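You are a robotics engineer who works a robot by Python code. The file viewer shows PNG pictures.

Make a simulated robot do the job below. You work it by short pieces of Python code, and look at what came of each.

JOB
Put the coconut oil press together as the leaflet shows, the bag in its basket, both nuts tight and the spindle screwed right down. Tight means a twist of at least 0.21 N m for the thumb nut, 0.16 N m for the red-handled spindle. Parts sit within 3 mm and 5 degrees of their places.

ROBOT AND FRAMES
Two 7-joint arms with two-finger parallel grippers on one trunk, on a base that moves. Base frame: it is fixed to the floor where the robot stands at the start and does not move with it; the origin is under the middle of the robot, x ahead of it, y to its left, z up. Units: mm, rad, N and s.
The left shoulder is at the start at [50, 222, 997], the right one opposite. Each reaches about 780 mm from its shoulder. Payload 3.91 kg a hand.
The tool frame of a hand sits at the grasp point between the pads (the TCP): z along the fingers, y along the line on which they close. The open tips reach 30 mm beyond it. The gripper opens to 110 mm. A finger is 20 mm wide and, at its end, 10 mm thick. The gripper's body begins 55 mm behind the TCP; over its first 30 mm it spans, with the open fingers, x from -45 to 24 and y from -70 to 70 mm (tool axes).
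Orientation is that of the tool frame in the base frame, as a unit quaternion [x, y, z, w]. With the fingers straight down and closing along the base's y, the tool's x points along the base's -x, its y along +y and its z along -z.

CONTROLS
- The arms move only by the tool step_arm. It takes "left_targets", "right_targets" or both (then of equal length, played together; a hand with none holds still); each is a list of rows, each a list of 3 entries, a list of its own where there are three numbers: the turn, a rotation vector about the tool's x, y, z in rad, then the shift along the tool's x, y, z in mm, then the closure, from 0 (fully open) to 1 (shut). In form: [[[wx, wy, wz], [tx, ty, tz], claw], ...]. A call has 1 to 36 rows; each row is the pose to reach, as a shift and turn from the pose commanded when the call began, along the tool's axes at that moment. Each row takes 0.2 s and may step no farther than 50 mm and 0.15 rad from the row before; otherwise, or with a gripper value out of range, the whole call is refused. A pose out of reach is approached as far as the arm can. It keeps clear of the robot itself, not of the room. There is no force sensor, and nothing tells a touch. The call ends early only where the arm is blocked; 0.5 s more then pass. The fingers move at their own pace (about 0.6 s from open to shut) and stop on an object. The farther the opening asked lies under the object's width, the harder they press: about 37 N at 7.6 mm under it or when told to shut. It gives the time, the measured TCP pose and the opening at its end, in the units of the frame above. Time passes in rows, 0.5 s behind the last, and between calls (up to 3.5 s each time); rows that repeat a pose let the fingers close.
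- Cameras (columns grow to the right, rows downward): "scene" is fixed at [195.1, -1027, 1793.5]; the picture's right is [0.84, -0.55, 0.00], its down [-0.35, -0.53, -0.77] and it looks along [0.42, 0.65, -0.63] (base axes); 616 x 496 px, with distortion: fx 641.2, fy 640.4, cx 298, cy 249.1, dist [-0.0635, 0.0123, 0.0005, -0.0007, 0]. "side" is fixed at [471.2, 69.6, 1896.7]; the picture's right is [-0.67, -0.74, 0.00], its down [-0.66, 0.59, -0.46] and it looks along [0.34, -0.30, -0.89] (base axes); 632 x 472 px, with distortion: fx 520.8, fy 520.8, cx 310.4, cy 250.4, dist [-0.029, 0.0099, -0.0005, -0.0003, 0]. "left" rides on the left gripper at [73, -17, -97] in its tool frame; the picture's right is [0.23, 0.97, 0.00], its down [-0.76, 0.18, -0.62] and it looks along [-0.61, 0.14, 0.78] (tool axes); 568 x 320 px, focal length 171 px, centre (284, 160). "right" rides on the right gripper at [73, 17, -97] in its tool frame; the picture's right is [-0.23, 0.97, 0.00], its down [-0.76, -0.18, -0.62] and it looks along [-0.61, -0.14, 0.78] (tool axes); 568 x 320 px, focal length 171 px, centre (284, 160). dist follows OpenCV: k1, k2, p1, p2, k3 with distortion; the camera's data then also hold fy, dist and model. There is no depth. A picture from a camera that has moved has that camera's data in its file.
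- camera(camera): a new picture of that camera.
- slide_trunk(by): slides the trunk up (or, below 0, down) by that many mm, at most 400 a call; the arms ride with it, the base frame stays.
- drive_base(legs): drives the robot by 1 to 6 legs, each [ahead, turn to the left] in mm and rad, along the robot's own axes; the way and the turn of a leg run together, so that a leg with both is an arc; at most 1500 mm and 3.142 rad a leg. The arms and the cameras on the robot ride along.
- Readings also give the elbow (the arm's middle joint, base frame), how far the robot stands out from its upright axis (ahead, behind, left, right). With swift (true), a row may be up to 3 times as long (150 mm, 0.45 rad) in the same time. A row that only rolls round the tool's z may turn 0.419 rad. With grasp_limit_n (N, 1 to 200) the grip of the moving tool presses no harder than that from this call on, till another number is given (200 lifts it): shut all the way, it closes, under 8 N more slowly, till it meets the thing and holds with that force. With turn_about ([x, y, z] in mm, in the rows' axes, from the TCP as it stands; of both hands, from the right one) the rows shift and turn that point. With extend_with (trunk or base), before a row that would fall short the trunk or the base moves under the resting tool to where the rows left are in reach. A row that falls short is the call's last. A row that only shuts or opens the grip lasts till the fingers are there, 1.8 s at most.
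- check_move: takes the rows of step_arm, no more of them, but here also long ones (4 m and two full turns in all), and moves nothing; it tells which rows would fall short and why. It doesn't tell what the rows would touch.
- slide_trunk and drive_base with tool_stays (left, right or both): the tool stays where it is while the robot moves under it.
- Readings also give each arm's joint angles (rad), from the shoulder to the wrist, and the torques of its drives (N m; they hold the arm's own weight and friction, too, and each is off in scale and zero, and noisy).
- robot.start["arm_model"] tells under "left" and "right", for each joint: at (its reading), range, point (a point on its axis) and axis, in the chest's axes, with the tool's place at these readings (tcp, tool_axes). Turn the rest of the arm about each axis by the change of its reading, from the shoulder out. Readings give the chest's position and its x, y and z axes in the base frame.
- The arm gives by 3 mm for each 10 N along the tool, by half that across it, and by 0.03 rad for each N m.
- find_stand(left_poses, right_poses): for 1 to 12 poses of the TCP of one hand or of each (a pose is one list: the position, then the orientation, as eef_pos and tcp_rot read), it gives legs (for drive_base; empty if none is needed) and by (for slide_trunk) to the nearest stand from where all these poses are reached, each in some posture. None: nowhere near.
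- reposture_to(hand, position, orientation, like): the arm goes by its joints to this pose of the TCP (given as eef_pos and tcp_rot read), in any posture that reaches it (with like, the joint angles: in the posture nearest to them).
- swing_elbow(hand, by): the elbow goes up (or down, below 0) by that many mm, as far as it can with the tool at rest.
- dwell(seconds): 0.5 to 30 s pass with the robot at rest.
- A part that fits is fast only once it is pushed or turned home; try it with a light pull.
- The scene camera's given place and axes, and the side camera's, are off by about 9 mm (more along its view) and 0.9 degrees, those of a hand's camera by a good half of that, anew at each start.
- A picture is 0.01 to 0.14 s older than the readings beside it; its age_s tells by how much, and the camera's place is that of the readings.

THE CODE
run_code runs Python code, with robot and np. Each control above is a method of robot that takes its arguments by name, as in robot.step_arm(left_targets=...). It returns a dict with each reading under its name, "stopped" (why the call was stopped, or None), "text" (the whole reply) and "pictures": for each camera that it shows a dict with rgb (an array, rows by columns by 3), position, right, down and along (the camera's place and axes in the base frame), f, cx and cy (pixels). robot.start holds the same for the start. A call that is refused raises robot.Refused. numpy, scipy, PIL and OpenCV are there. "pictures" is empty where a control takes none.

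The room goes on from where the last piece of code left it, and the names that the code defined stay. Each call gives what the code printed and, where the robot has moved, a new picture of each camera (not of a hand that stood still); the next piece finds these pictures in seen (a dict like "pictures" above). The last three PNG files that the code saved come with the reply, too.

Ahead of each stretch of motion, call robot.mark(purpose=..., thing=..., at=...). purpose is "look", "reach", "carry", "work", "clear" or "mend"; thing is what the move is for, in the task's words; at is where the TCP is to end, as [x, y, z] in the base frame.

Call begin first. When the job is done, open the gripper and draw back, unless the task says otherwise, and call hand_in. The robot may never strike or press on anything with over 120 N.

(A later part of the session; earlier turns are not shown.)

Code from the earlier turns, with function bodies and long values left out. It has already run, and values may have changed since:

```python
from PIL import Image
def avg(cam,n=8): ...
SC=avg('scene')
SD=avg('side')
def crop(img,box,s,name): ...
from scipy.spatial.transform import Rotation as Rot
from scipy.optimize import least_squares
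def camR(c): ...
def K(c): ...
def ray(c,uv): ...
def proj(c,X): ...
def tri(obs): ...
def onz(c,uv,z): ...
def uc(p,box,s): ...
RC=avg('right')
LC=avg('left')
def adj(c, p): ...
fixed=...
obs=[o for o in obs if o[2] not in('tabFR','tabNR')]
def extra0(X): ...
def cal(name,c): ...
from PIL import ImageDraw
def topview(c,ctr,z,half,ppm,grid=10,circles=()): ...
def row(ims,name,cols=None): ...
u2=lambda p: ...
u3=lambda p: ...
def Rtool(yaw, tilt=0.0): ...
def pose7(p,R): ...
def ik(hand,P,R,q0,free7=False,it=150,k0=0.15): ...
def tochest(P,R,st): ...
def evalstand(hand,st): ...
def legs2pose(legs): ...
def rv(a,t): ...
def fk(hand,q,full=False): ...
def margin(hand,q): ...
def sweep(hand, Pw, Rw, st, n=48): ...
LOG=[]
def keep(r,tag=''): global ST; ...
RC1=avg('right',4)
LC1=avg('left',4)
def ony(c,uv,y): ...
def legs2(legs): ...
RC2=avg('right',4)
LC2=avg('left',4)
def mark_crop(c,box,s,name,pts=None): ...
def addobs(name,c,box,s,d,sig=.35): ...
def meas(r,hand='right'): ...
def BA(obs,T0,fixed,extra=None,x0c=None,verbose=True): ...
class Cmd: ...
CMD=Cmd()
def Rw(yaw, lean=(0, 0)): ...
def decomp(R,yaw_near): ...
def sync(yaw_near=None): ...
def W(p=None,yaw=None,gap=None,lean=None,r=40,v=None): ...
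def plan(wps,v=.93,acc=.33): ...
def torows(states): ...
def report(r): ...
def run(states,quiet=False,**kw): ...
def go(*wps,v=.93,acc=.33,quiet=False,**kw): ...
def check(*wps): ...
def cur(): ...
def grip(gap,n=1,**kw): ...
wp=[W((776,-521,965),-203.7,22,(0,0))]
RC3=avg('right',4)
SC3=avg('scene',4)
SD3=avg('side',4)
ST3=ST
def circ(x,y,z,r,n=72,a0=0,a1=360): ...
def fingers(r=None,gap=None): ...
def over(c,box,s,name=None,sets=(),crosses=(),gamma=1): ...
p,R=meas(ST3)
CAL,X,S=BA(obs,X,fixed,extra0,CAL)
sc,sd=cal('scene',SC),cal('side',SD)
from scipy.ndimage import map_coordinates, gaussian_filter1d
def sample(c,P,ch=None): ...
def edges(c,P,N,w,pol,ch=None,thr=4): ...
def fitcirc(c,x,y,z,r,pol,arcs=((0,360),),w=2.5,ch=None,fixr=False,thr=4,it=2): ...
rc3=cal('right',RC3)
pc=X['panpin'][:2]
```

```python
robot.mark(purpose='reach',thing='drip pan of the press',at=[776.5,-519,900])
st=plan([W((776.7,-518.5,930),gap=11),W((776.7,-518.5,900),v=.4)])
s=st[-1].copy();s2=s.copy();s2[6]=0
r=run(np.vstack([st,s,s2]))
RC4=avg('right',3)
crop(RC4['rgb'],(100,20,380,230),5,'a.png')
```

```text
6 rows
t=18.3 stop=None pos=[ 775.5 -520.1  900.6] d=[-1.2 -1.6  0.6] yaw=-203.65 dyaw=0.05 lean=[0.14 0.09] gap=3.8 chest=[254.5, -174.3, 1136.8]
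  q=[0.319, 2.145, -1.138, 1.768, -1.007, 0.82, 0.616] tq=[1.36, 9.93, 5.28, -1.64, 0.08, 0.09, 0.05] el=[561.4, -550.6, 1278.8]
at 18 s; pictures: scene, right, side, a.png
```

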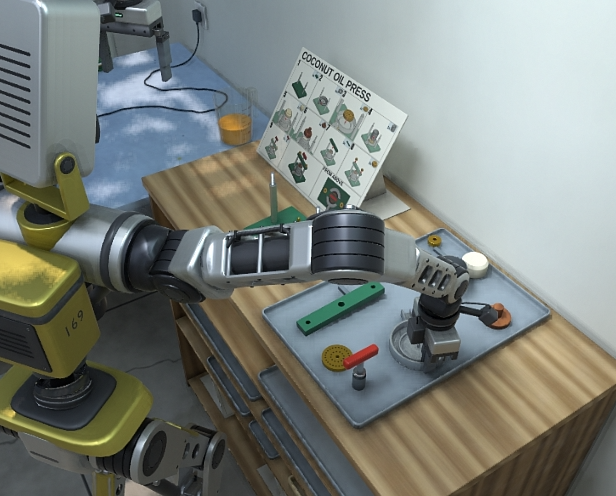

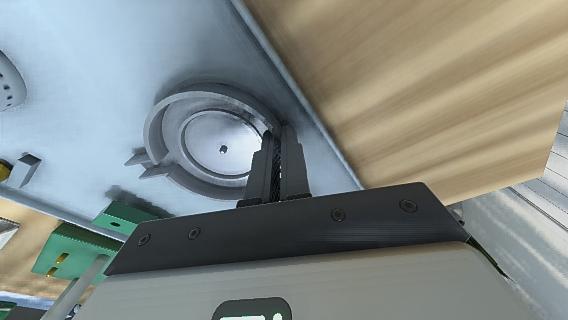

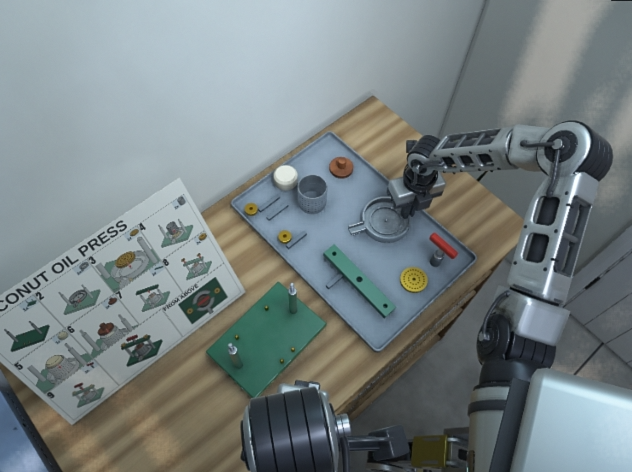

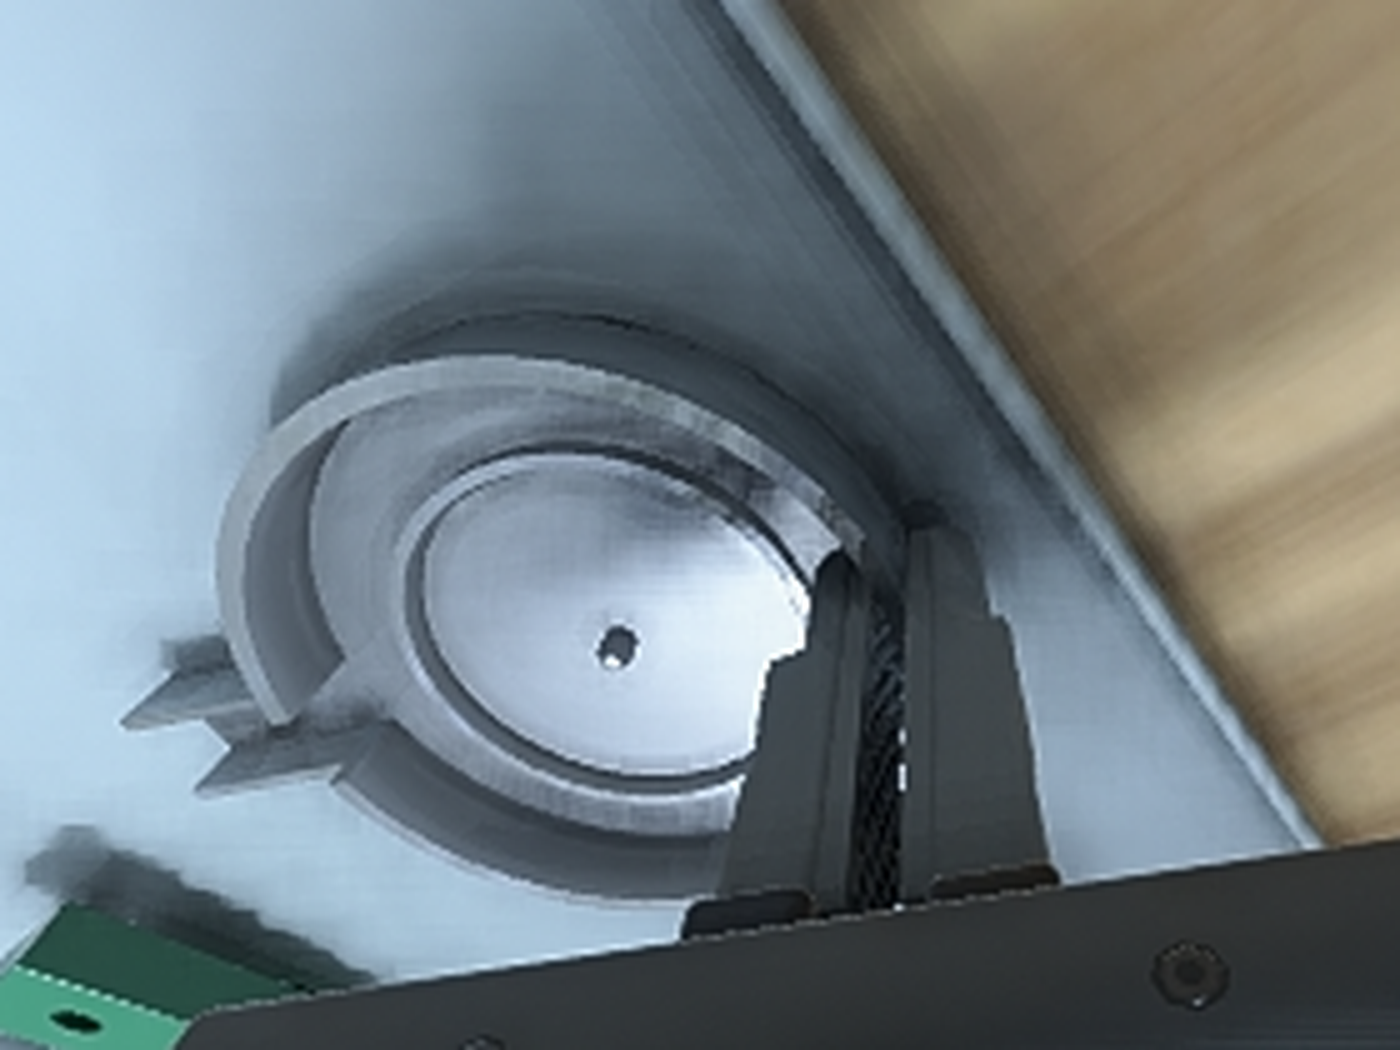

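```python
ST4=ST
def base_pose(X):
    L,R_=X['postLtop'],X['postRtop'];c=(L+R_)[:2]/2;d=(L-R_)[:2];return c,np.degrees(np.arctan2(d[1],d[0]))-90
BC,BY=base_pose(X);print(BC,BY)
u=lambda a:np.array([np.cos(np.radians(a)),np.sin(np.radians(a))])
tp=BC+54*u(BY)+[.8,1.3]
robot.mark(purpose='carry',thing='drip pan of the press',at=[*tp.tolist(),914])
r=go(W((776.7,-518.5,975),r=40,v=.7),W((800,-300,1075),-135,r=120),W((*tp,1075),BY-90,r=15),W((*tp,1050),v=.5),acc=.25)
RC5=avg('right',4);ST5=ST
over(cal('right',RC5),(100,20,380,230),5,'a.png',[],list(X.values()))
```

```text
[766.72 -91.15] 5.289777529211136
21 rows
t=22.9 stop=None pos=[ 821.6  -84.8 1050.9] d=[0.31 0.08 0.9 ] yaw=-84.65 dyaw=0.06 lean=[-0.23 -0.25] gap=3.8 chest=[254.6, -174.2, 1136.4]
  q=[-0.833, 2.505, 0.71, 1.431, -0.942, 1.346, -0.541] tq=[14.76, 3.18, 7.4, -2.53, 0.07, 0.06, 0.06] el=[681.6, -333.9, 1294.0]
at 23 s; pictures: scene, right, side, a.png
```

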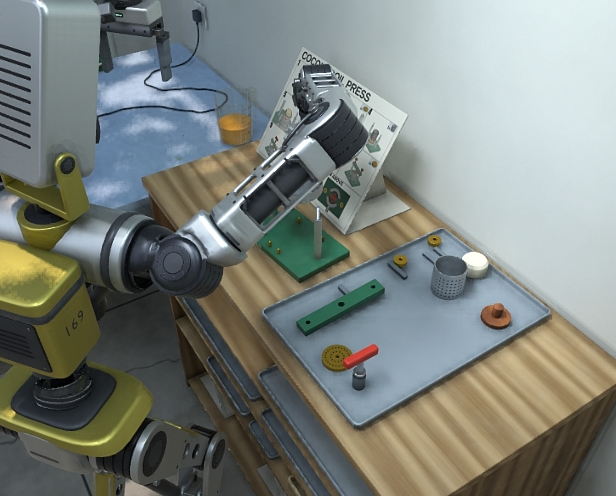

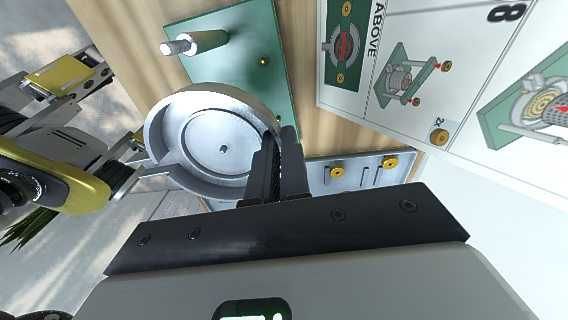

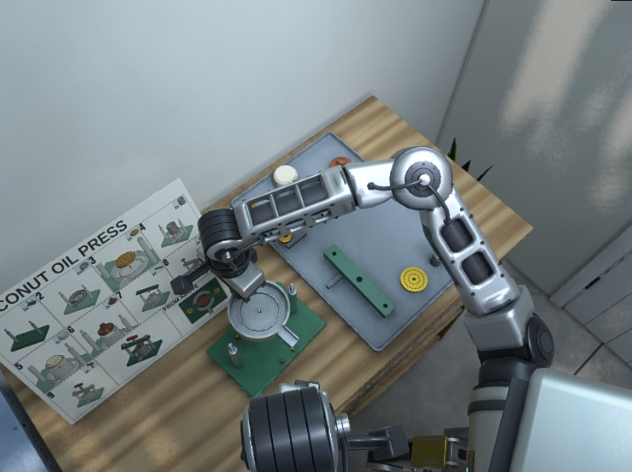

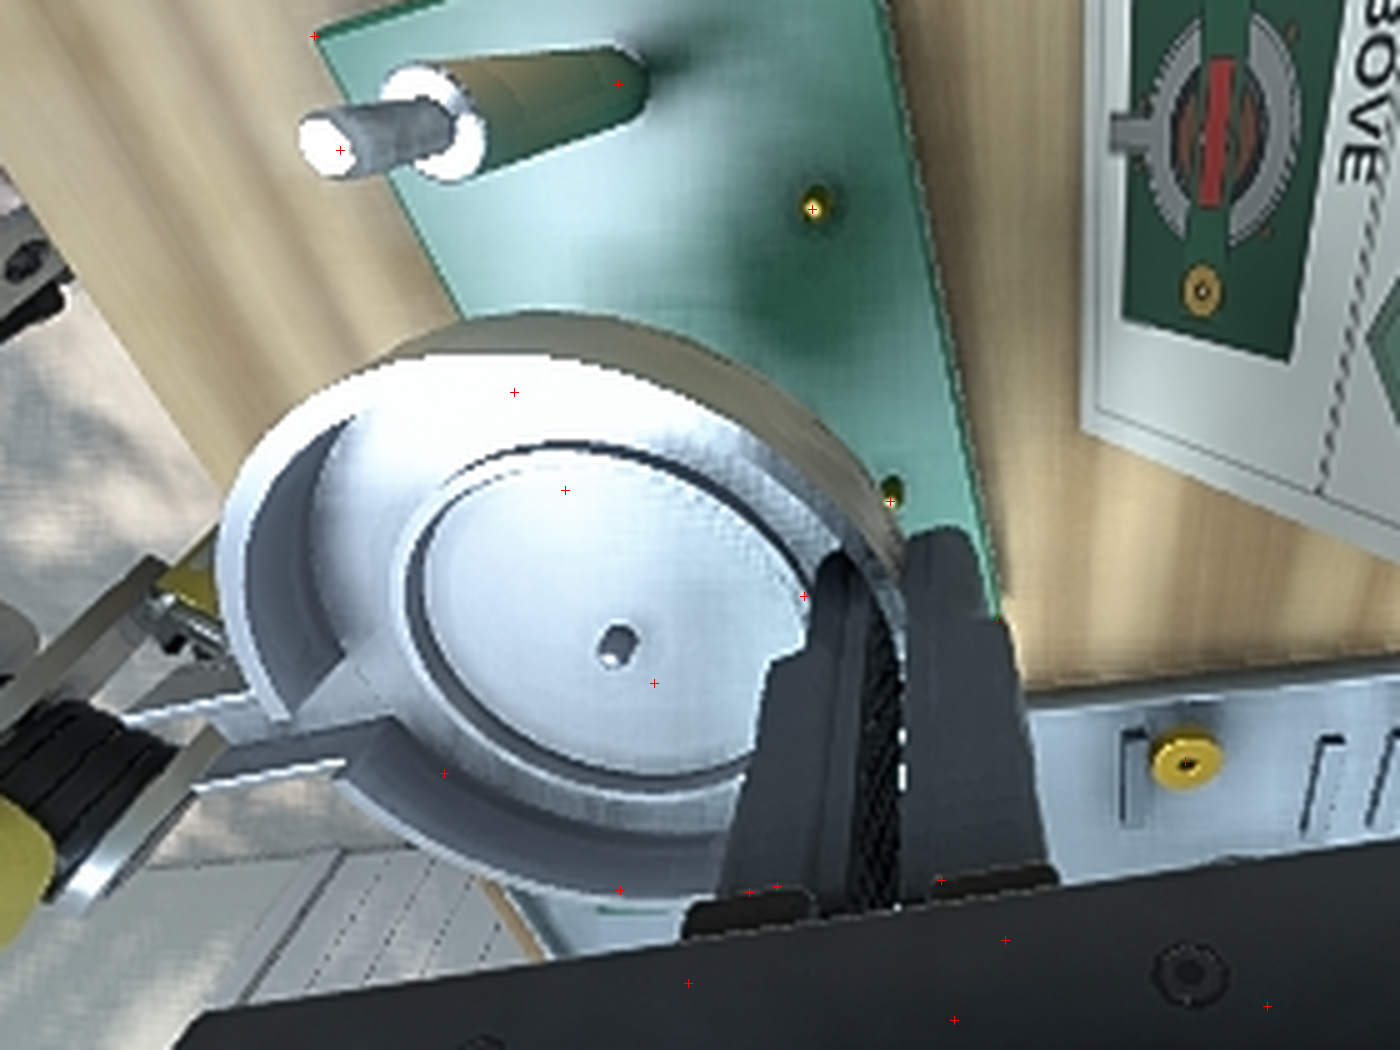

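```python
addobs('right',RC5,(100,20),5,dict(cFL=(318,42),pinBL=(813,209),pinBR=(890,501),nut1=(1187,765)),.35)
addobs('right',RC4,(100,20),5,dict(barF=(76,1021)),.3)
CAL,X,S=BA(obs,X,fixed,extra0,CAL)
BC,BY=base_pose(X);print(BC,BY,[X[k] for k in('pinBL','pinBR','pinFL','pinFR')])
sc,sd=cal('scene',SC),cal('side',SD)
rc5=cal('right',RC5);SD5=avg('side',4);sd5=cal('side',SD5)
p,R=meas(ST5);zr=p[2]-17.3;c0=p[:2]-54*u(BY)
ims=[topview(c,c0,zr,95,4.5,circles=[(*c0,55.2),(*c0,52.5)]) for c in (rc5,sd5)]
row(ims,'a.png');print(c0,zr)
crop(RC5['rgb'],(310,0,568,170),6,'b.png')
```

```text
scene [ 1.45  0.99 -0.18] [-4.16 -0.99  6.85] +- [0.13 0.12 0.11] [2.74 2.73 2.3 ]
side [ 0.04 -0.66 -0.14] [-0.25 -0.35  2.02] +- [0.12 0.13 0.11] [2.34 2.15 1.85]
right [ 0.22 -0.37  0.08] [ 2.46 -2.85  1.75] +- [0.1  0.09 0.09] [0.72 0.96 1.22]
left [-0.08  0.12  0.28] [-0.63 -1.7  -1.7 ] +- [0.15 0.14 0.12] [1.47 1.83 1.77]
views [[-0.3, 0.1, -0.1], [0.1, 0.2, 0.0], [0.3, 0.0, -0.2], [-0.3, -0.0, 0.0], [0.1, 0.0, 0.0], [0.2, -0.3, -0.0], [-0.1, 0.1, 0.0], [-0.1, -0.1, -0.1], [0.3, -0.3, 0.4]]
[766.75 -91.38] 5.280914530573142 [array([804.48, -45.28, 889.67]), array([ 812.11, -129.73,  889.79]), array([707.1 , -80.69, 889.74]), array([ 709.97, -112.36,  889.65])]
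[767.83 -89.77] 1033.6000000000001
at 23 s; pictures: a.png, b.png
```

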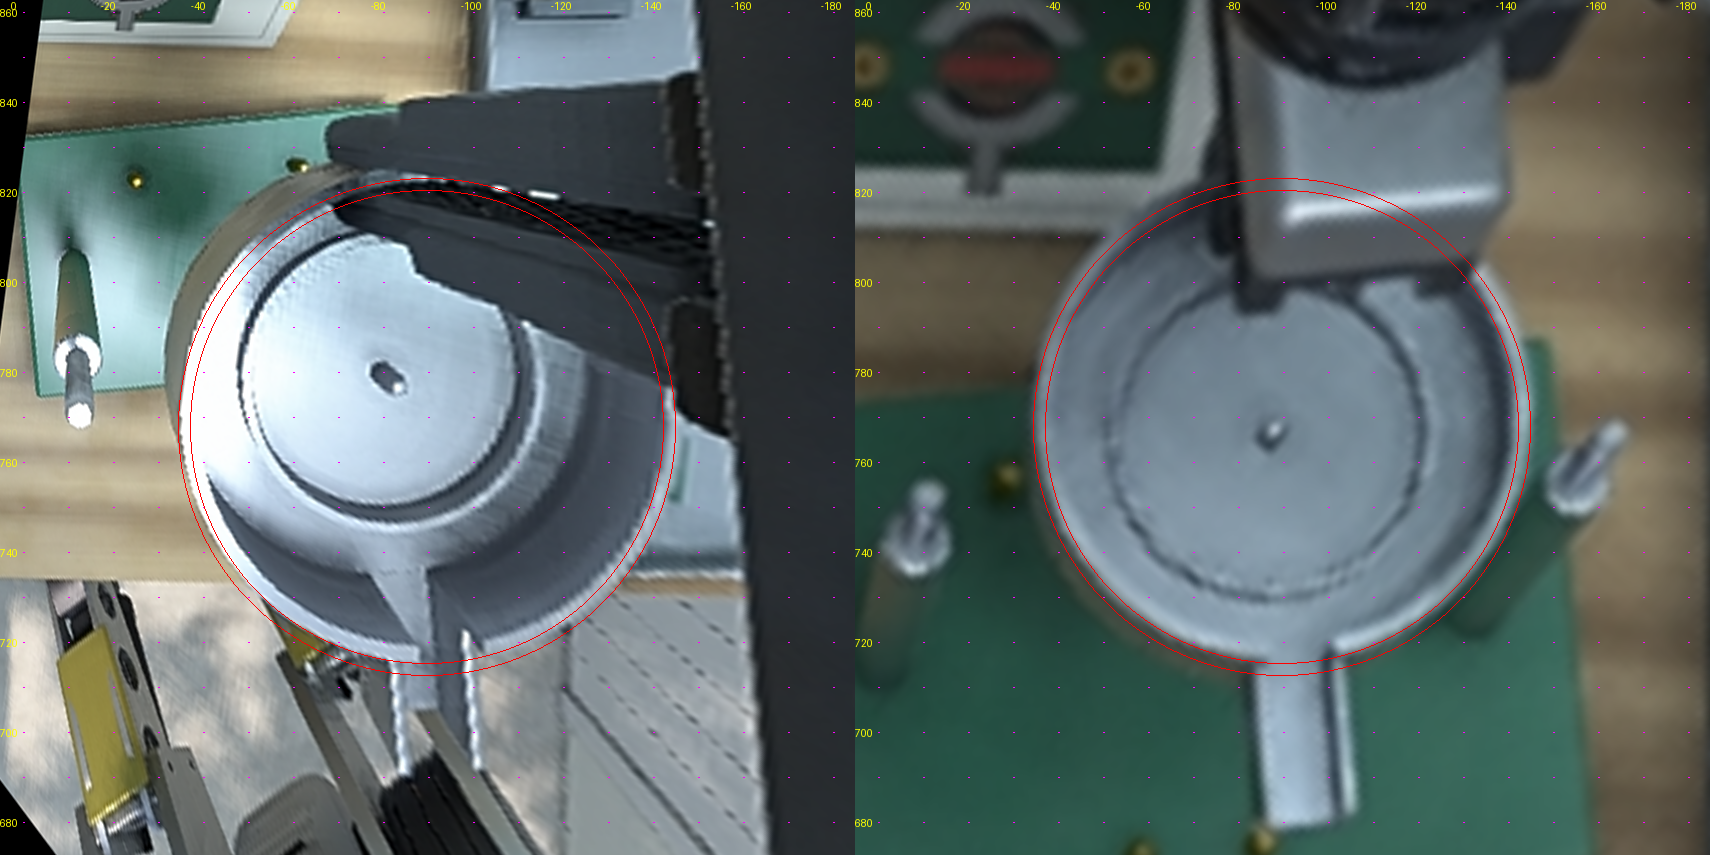

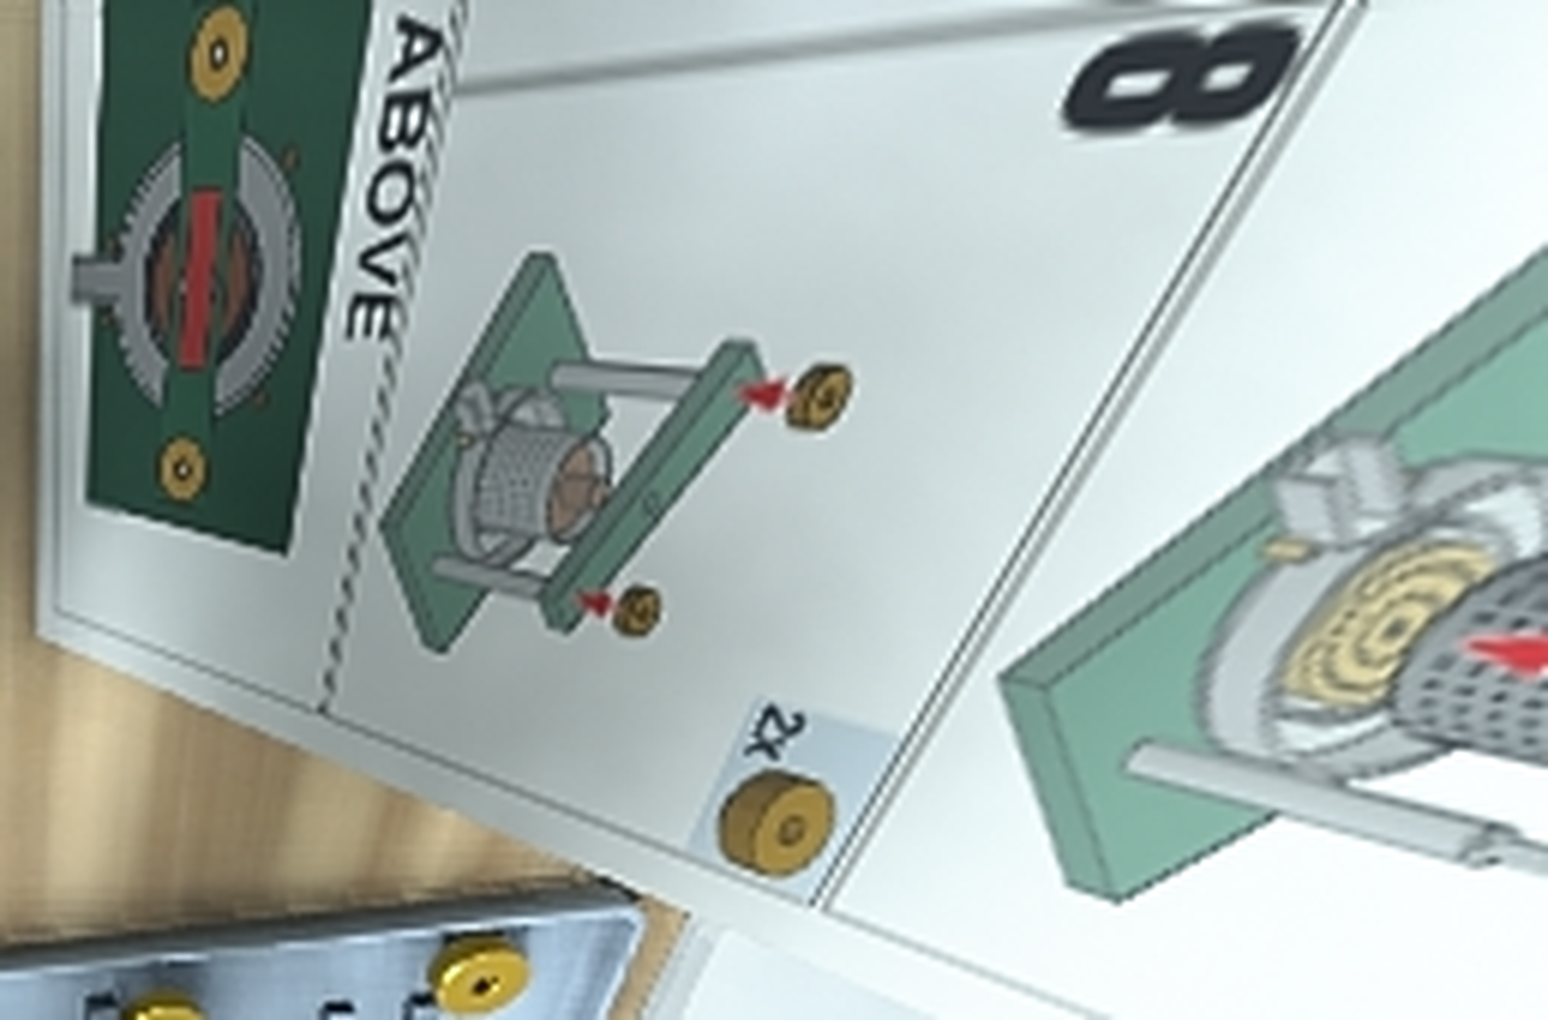

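```python
tp=CMD.p[:2]+[-1.6,-1.4]
r=go(W((*tp,936),v=.6),acc=.25)
RC6=avg('right',4);ST6=ST;SD6=avg('side',4);SC6=avg('scene',4)
rc6=cal('right',RC6);p,R=meas(ST6);c0=p[:2]-54*u(BY);zr=p[2]-17.3
over(rc6,(100,0,360,215),6,'a.png',[circ(*c0,zr,55.2),circ(*c0,zr-20.5,55.2),circ(*BC,zr-20.5,55.2)],[X[k] for k in('pinBL','pinBR','pinFL','pinFR')])
row([over(cal('side',SD6),(200,270,330,400),7,None,[circ(*c0,zr,55.2)]),over(cal('scene',SC6),(235,170,365,300),7,None,[circ(*c0,zr,55.2)])],'b.png');print(c0,zr)
```

```text
7 rows
t=24.6 stop=None pos=[819.4 -87.9 937.9] d=[-0.29 -1.62  1.9 ] yaw=-84.73 dyaw=-0.02 lean=[ 0.01 -0.16] gap=3.8 chest=[254.8, -174.3, 1136.9]
  q=[-1.028, 2.489, 0.656, 1.511, -1.058, 1.089, -0.475] tq=[14.94, 2.7, 7.66, -2.15, 0.08, 0.09, -0.01] el=[705.1, -323.8, 1251.6]
[765.63 -92.87] 920.6
at 25 s; pictures: scene, right, side, a.png, b.png
```

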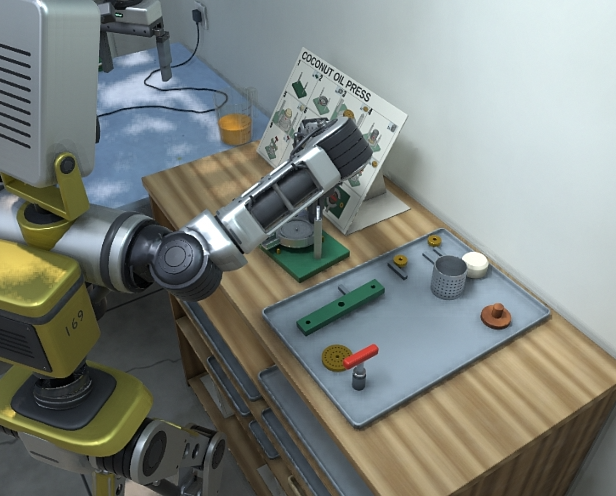

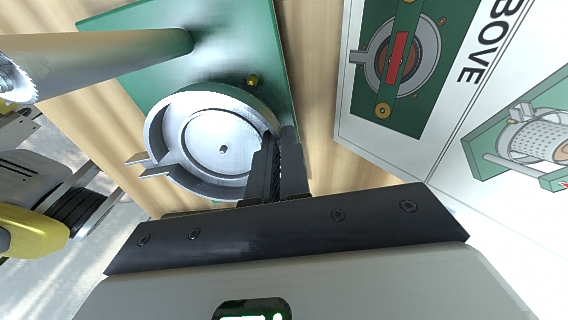

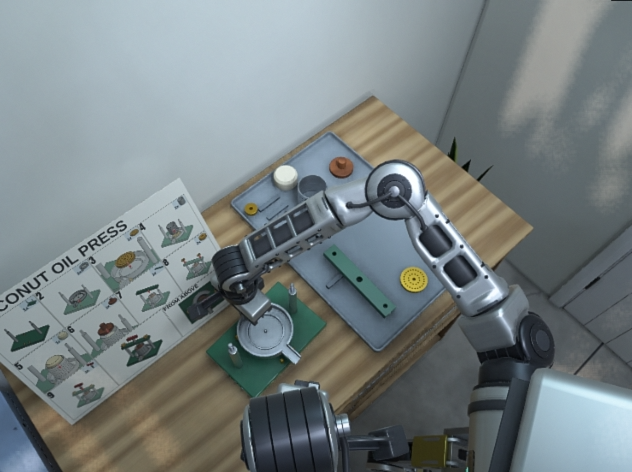

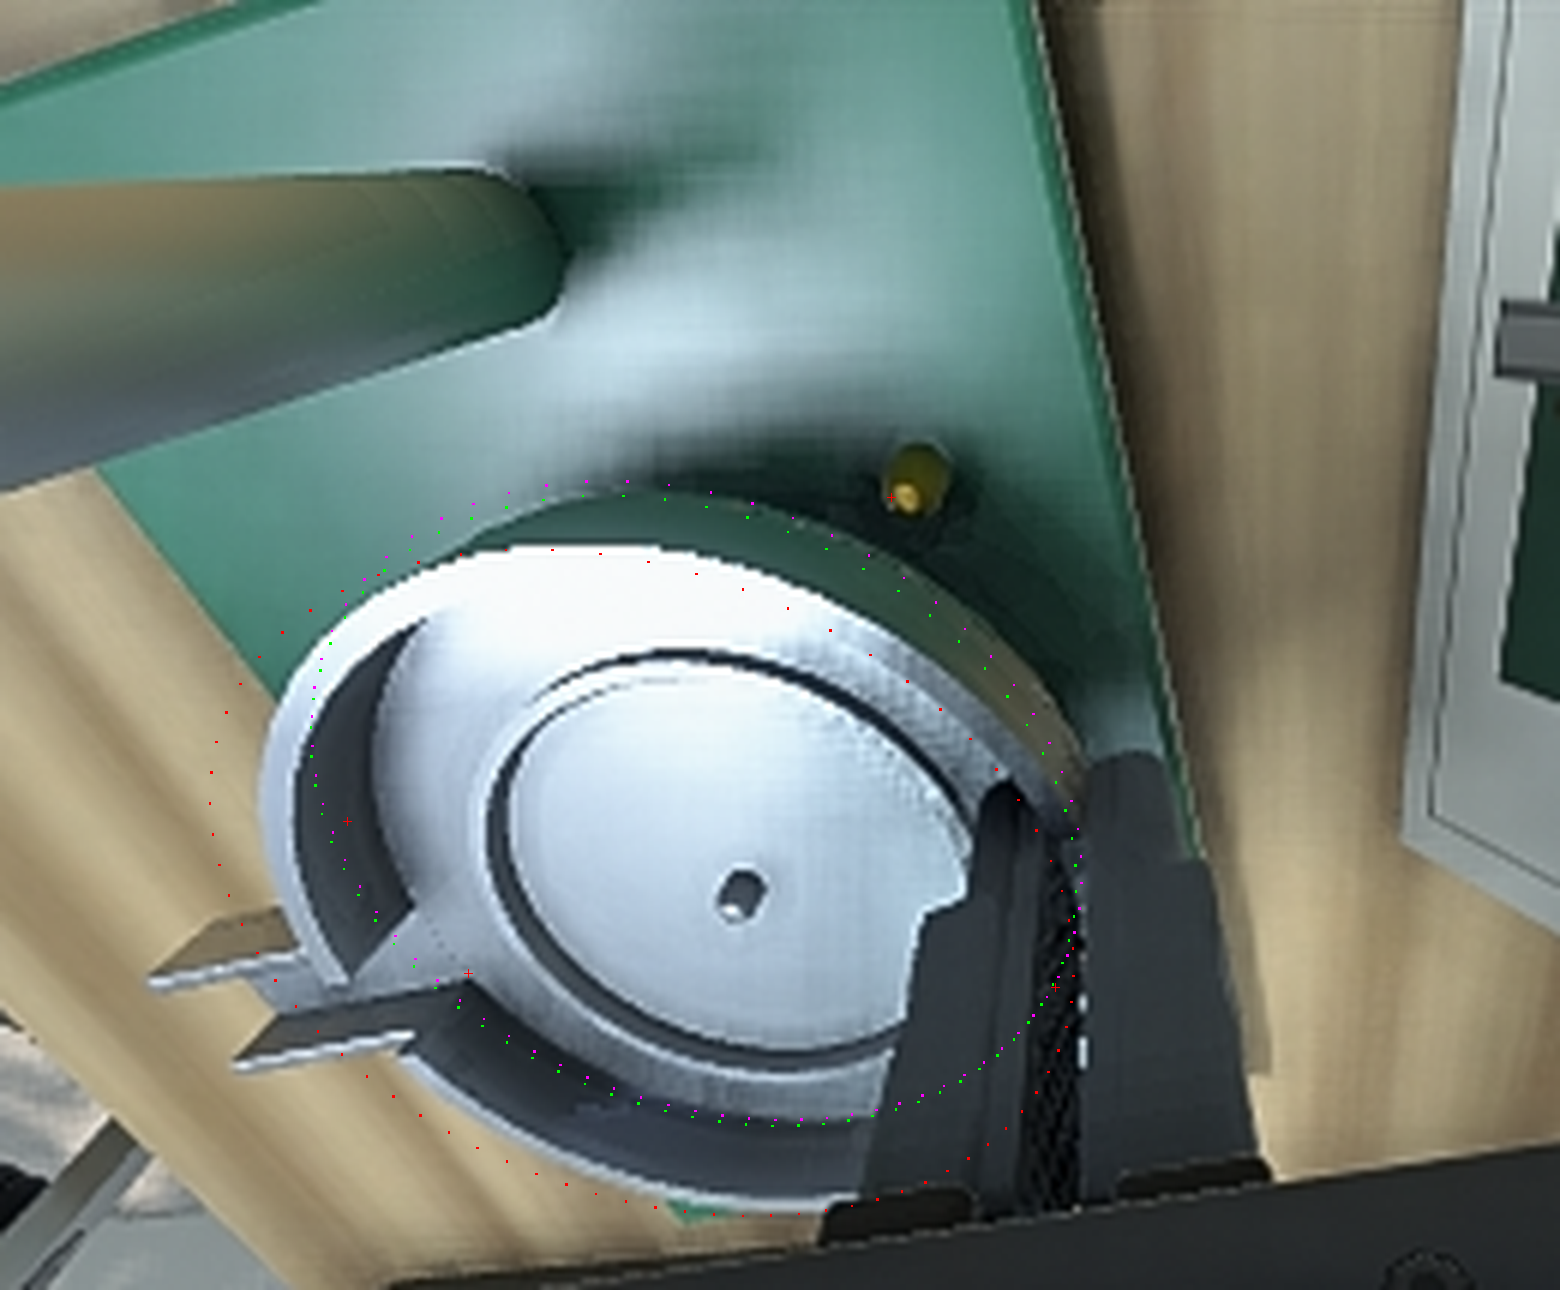

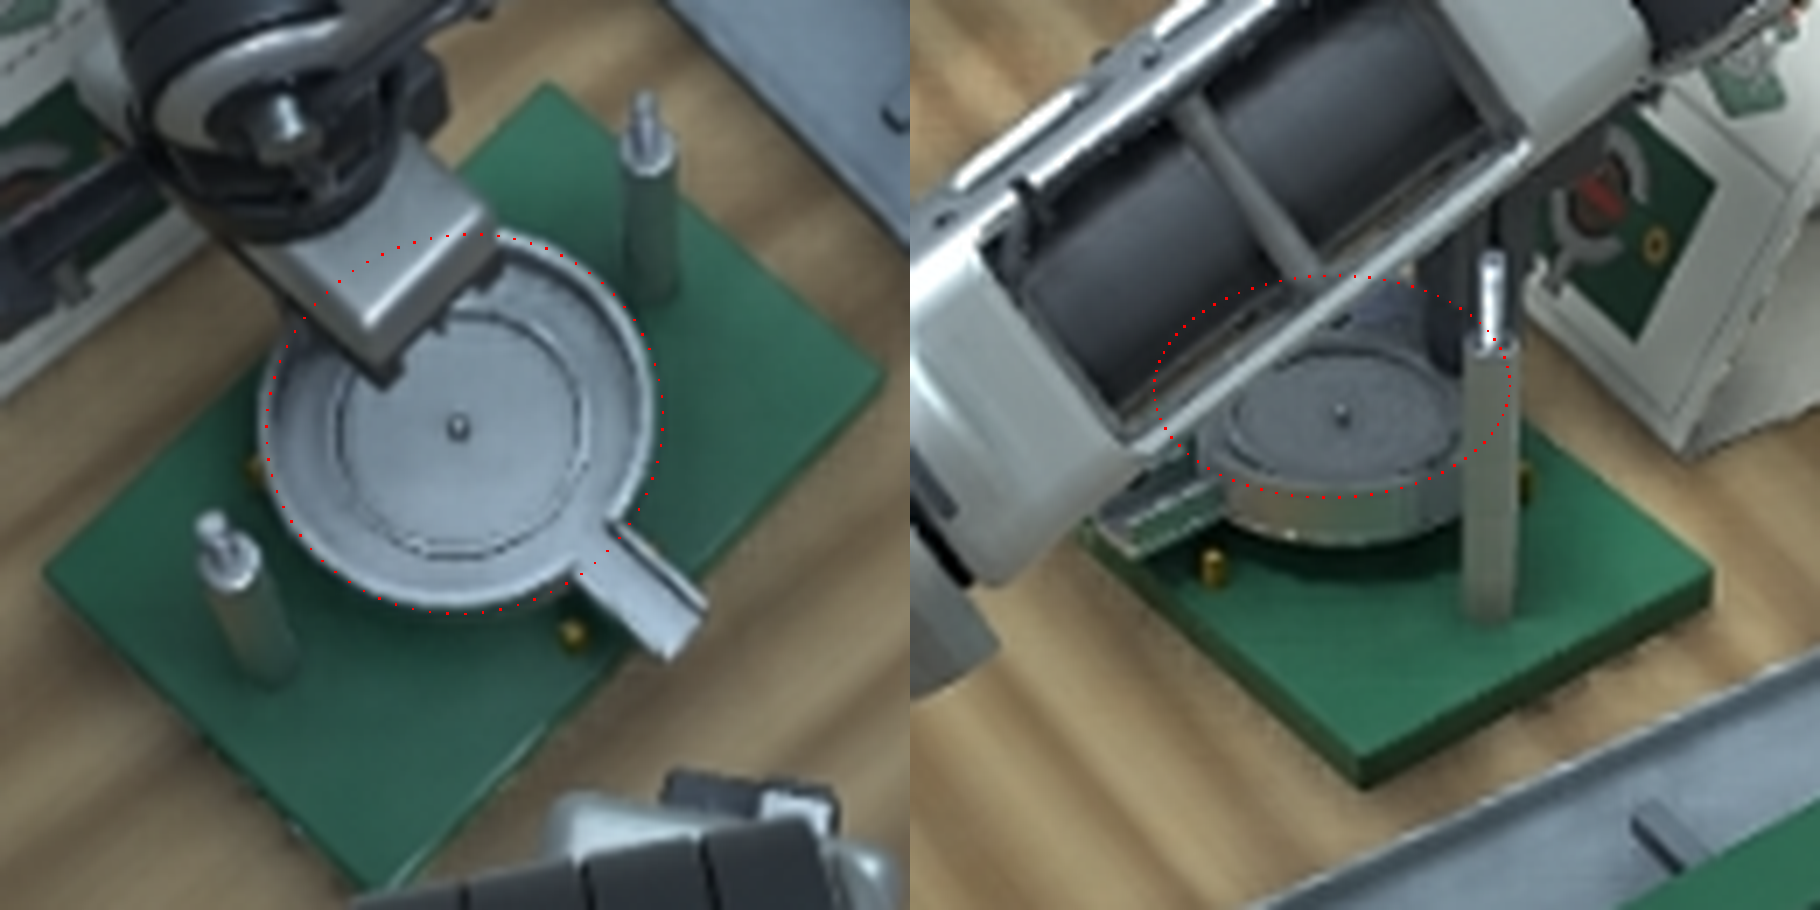

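```python
def camtool(c,r):
    p,R=meas(r);return R.T@(c['position']-p),camR(c)@R
for c,r in ((RC,robot.start),(RC1,LOG[0][1]),(RC2,LOG[1][1]),(RC3,ST3),(RC4,ST4),(RC5,ST5),(RC6,ST6)):
    t,M=camtool(c,r);t0,M0=camtool(RC,robot.start)
    ch=np.array(r['chest position']);A=np.array(r['chest axes']).T;pf,Rf=fk('right',r['right_joint angles'])
    print(t,np.degrees(Rot.from_matrix(M@M0.T).as_rotvec()),'fk-meas',ch+A@pf-meas(r)[0],np.degrees(Rot.from_matrix(A@Rf@meas(r)[1].T).as_rotvec()))
r=robot.camera(camera='right');print(r['text']);print(r['pictures']['right']['position'],RC6['position'])
print(proj(rc6,X['pinBL']),uc((905,495),(100,0),6))
```

```text
[ 71.7  16.1 -97.7] [0. 0. 0.] fk-meas [-0.78 -0.49  0.74] [-0.   -0.1  -0.01]
[ 72.4  17.4 -97.1] [ 0.09  0.03 -0.07] fk-meas [ 0.06 -0.54  0.16] [-0.01 -0.09  0.04]
[ 72.52  14.94 -99.25] [-0.06  0.06 -0.01] fk-meas [ 0.78 -0.97  1.52] [-0.08  0.01  0.02]
[ 73.6  16.4 -97.8] [-0.18 -0.02  0.06] fk-meas [ 0.16  0.03 -1.31] [-0.01 -0.13  0.03]
[ 73.43  16.49 -98.8 ] [-0.11 -0.    0.03] fk-meas [ 0.24  0.29 -0.79] [-0.04 -0.1   0.14]
[ 72.44  19.08 -98.05] [-0.25  0.    0.05] fk-meas [ 1.44 -0.2  -1.99] [ 0.14 -0.02 -0.01]
[ 72.64  20.43 -95.65] [ 0.05 -0.12 -0.04] fk-meas [ 1.52  0.36 -2.93] [-0.   -0.08  0.07]
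taken
[ 832.8  -13.7 1033.6] [ 832.8  -13.7 1033.6]
[[248.24  82.46]] (250.41666666666666, 82.08333333333333)
at 25 s; pictures: none, as the robot has not moved
```

```python
prs=[(RC,robot.start),(RC1,LOG[0][1]),(RC2,LOG[1][1]),(RC3,ST3),(RC4,ST4),(RC5,ST5),(RC6,ST6)]
MR={'right':Rot.from_matrix([camtool(c,r)[1] for c,r in prs]).mean().as_matrix()}
MT={'right':np.array([72.7,17.,-97.4]),'left':np.array([72.7,-17.,-97.4])}
lprs=[(LC,robot.start),(LC1,LOG[0][1]),(LC2,LOG[1][1])]
MR['left']=Rot.from_matrix([camR(c)@meas(r,'left')[1] for c,r in lprs]).mean().as_matrix()
def fixcam(c,r,hand='right'):
    if 'raw' not in c: c['raw']=(np.array(c['position']),camR(c))
    p,R=meas(r,hand);R2=c['raw'][1].T@MR[hand]
    R=Rot.from_matrix([R,R2]).mean().as_matrix()
    p=.88*p+.12*(c['raw'][0]-R@MT[hand])
    c['tool']=(p,R);c['position']=p+R@MT[hand];c['right'],c['down'],c['along']=MR[hand]@R.T;return c
for c,r in prs: fixcam(c,r)
for c,r in lprs: fixcam(c,r,'left')
def hand(n=4):
    return fixcam(avg('right',n),ST)
addobs('right',RC6,(100,0),6,dict(pinBL=(906,494)),.4)
CAL,X,S=BA(obs,X,fixed,extra0,CAL)
BC,BY=base_pose(X);print(BC,BY,[X[k] for k in('pinBL','pinBR','pinFL','pinFR','cFL')])
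sc,sd=cal('scene',SC),cal('side',SD)
rc6=cal('right',RC6);p,R=RC6['tool'];c0=p[:2]-54*u(BY);zr=p[2]-17.3;print(c0,zr)
over(rc6,(100,0,360,215),6,'a.png',[circ(*c0,zr,55.2),circ(*c0,zr-20.5,55.2),circ(*X['postLbase'],7.8)],[X[k] for k in('pinBL','pinBR','pinFL','pinFR')])
```

```text
scene [ 1.46  1.12 -0.16] [-2.34 -1.08  7.31] +- [0.13 0.12 0.11] [2.71 2.74 2.31]
side [ 0.08 -0.74 -0.02] [-1.   -0.22  2.75] +- [0.12 0.13 0.11] [2.36 2.17 1.87]
right [ 0.17 -0.39  0.17] [ 2.05 -1.88  0.98] +- [0.09 0.09 0.09] [0.69 0.94 1.22]
left [-0.16  0.08  0.32] [-1.33 -3.03 -3.16] +- [0.15 0.14 0.12] [1.47 1.88 1.78]
views [[-0.6, 0.4, -0.0], [-0.0, 0.3, 0.0], [-0.1, -0.0, -0.5], [-0.4, -0.2, -0.1], [0.2, 0.1, 0.0], [0.3, -0.2, 0.1], [-0.1, -0.0, 0.4], [0.1, -0.5, -0.2], [0.3, 0.1, 0.3], [0.1, -0.2, -0.0]]
[765.19 -91.3 ] 5.382341972897748 [array([802.5 , -45.42, 890.54]), array([ 810.3 , -129.66,  890.64]), array([705.46, -80.78, 890.58]), array([ 708.37, -112.39,  890.48]), array([686.77,   4.63, 877.22])]
[766.06 -92.95] 920.400888661239
at 25 s; pictures: a.png
```

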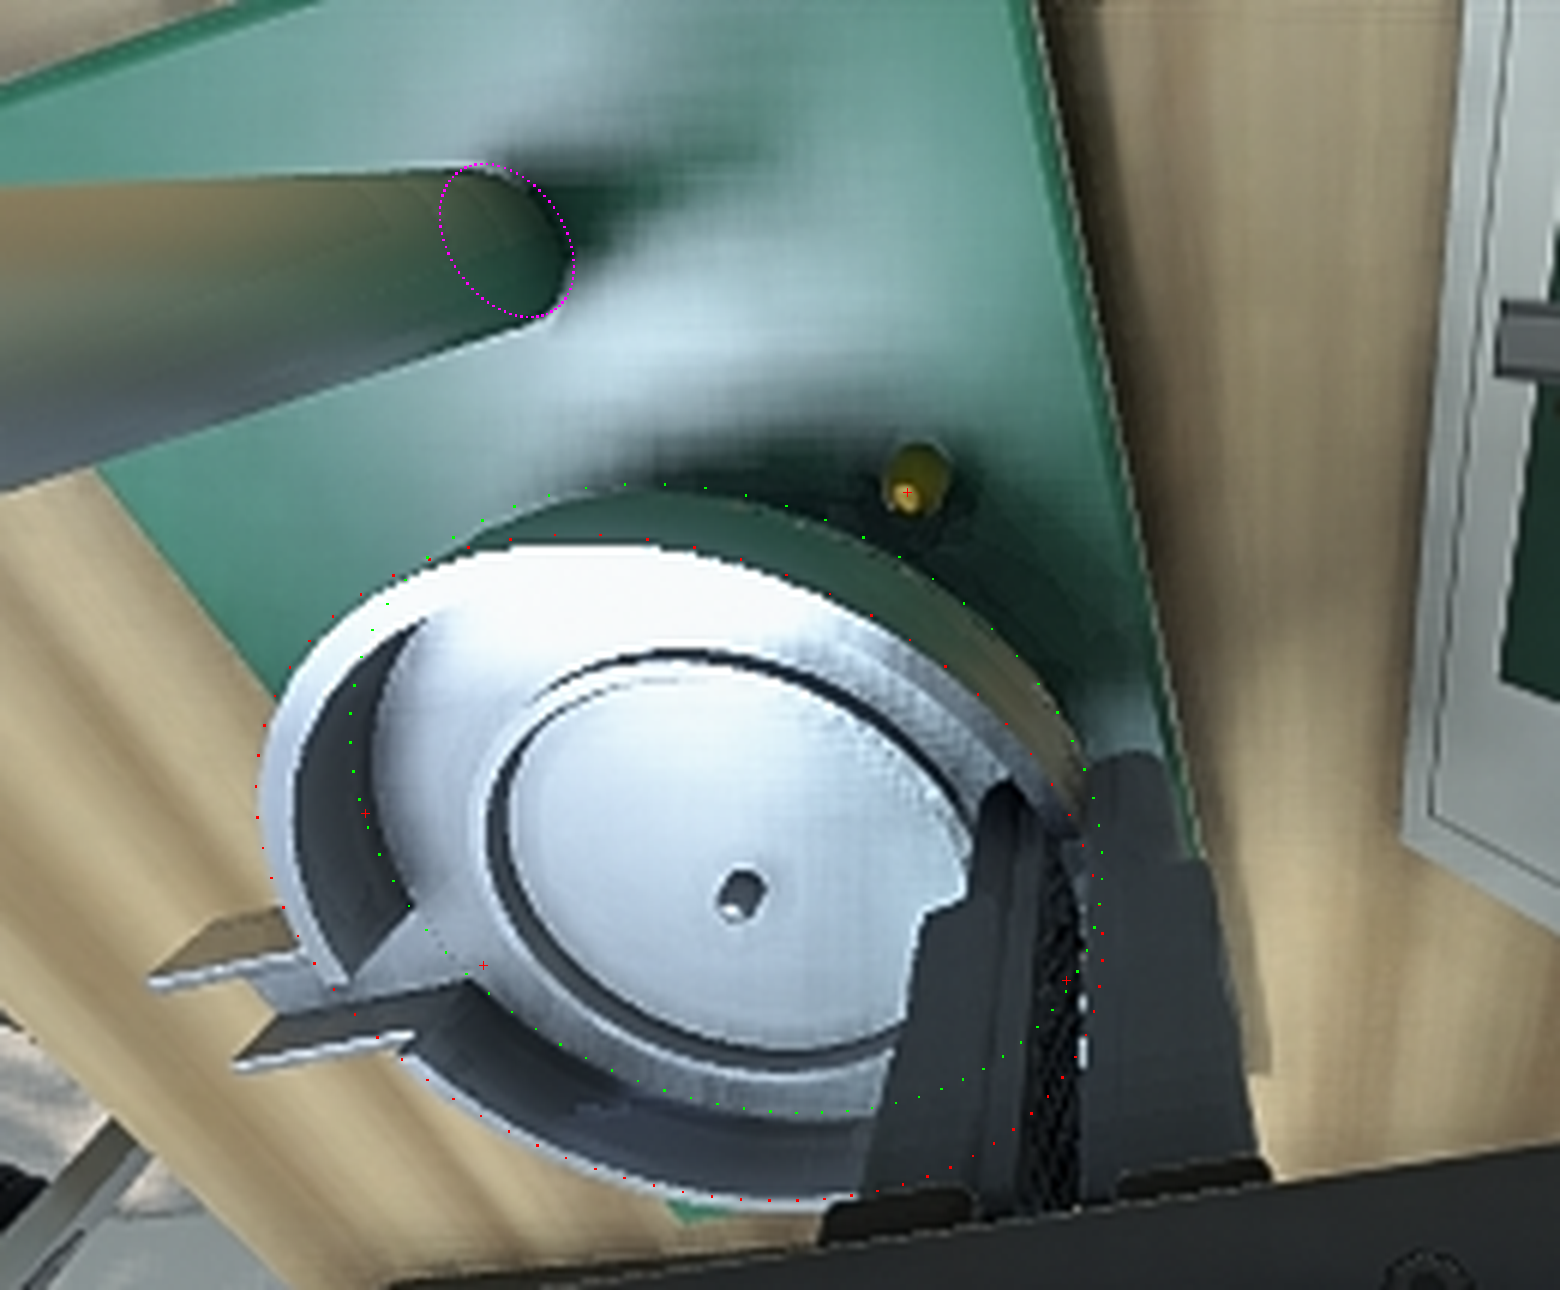

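```python
for z in (zr-1,zr,zr+1):
    f,e,n,E=fitcirc(rc6,*c0,z,55,-1,arcs=((30,165),(200,275)),w=2.5);print('rim',z,f,e,n)
f,e,n,E=fitcirc(rc6,*c0,zr,55,-1,arcs=((30,165),(200,275)),w=2.5)
sd6=cal('side',SD6);print('side',fitcirc(sd6,*c0,zr,52,1,arcs=((60,165),(200,300)),w=3,thr=2)[:3])
print('pin',onz(rc6,uc((906,494),(100,0),6),X['pinBL'][2]),X['pinBL'])
row([topview(rc6,(790,-30),877.2,45,8,circles=[(*X['postLbase'][:2],7.8),(*X['pinBL'][:2],3.5)]),topview(sd6,BC,zr,80,4.5,circles=[(*f[:2],55)])],'a.png')
```

```text
rim 919.400888661239 [765.37 -95.03  56.12] 0.09777285977093442 69
rim 920.400888661239 [766.01 -94.82  56.05] 0.11935860526482145 70
rim 921.400888661239 [766.62 -93.95  55.43] 0.13600430195394253 68
side (array([767.67, -92.45,  51.42]), np.float64(0.13455705772003412), 68)
pin [802.29 -45.61 890.54] [802.5  -45.42 890.54]
at 25 s; pictures: a.png
```

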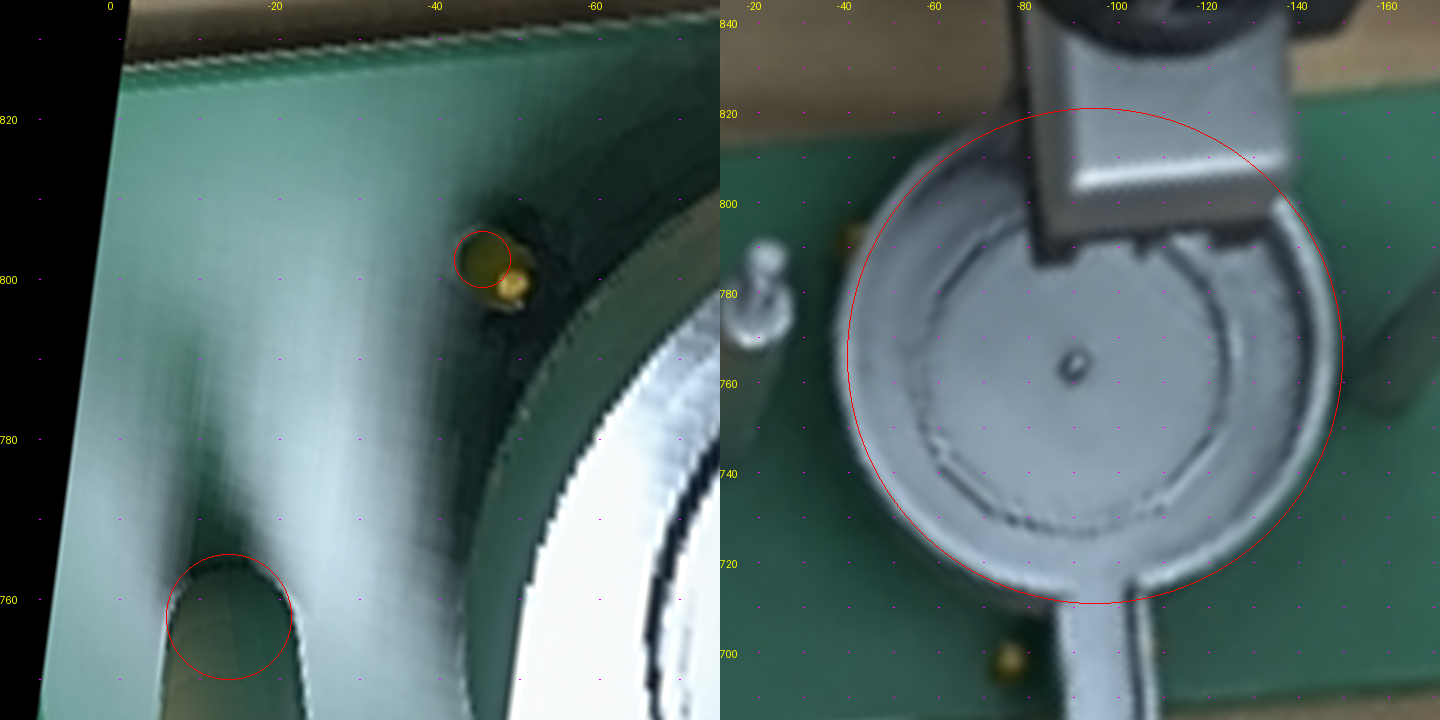

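```python
tp=CMD.p[:2]+[-2.1,1.9]
r=go(W((*tp,931),r=2,v=.15),W((*tp,911.5),v=.15),acc=.1)
RC7=hand();SD7=avg('side',4);SC7=avg('scene',4);rc7=cal('right',RC7)
p,R=RC7['tool'];zr=p[2]-16;c0=p[:2]-53*u(BY)
print(fitcirc(rc7,*c0,zr,55,-1,arcs=((30,165),(200,275)),w=2.5)[:3],zr)
over(rc7,(100,0,360,215),5,'a.png',[circ(*BC,897.7,55.2),circ(*BC,877.2,55.2)],[X[k] for k in('pinBL',)])
row([over(cal('side',SD7),(200,270,330,400),7),over(cal('scene',SC7),(235,170,365,300),7)],'b.png')
```

```text
5 rows
t=25.9 stop=None pos=[817.9 -83.5 915. ] d=[0.31 0.88 3.5 ] yaw=-84.73 dyaw=-0.02 lean=[0.08 0.08] gap=3.8 chest=[254.2, -174.5, 1137.1]
  q=[-1.073, 2.505, 0.649, 1.503, -1.066, 1.045, -0.466] tq=[12.45, 2.85, 5.81, -1.63, 0.18, 0.1, 0.11] el=[710.2, -314.1, 1244.9]
(array([764.62, -89.98,  55.79]), np.float64(0.09682575914868252), 70) 899.2316837288131
at 26 s; pictures: scene, right, side, a.png, b.png
```

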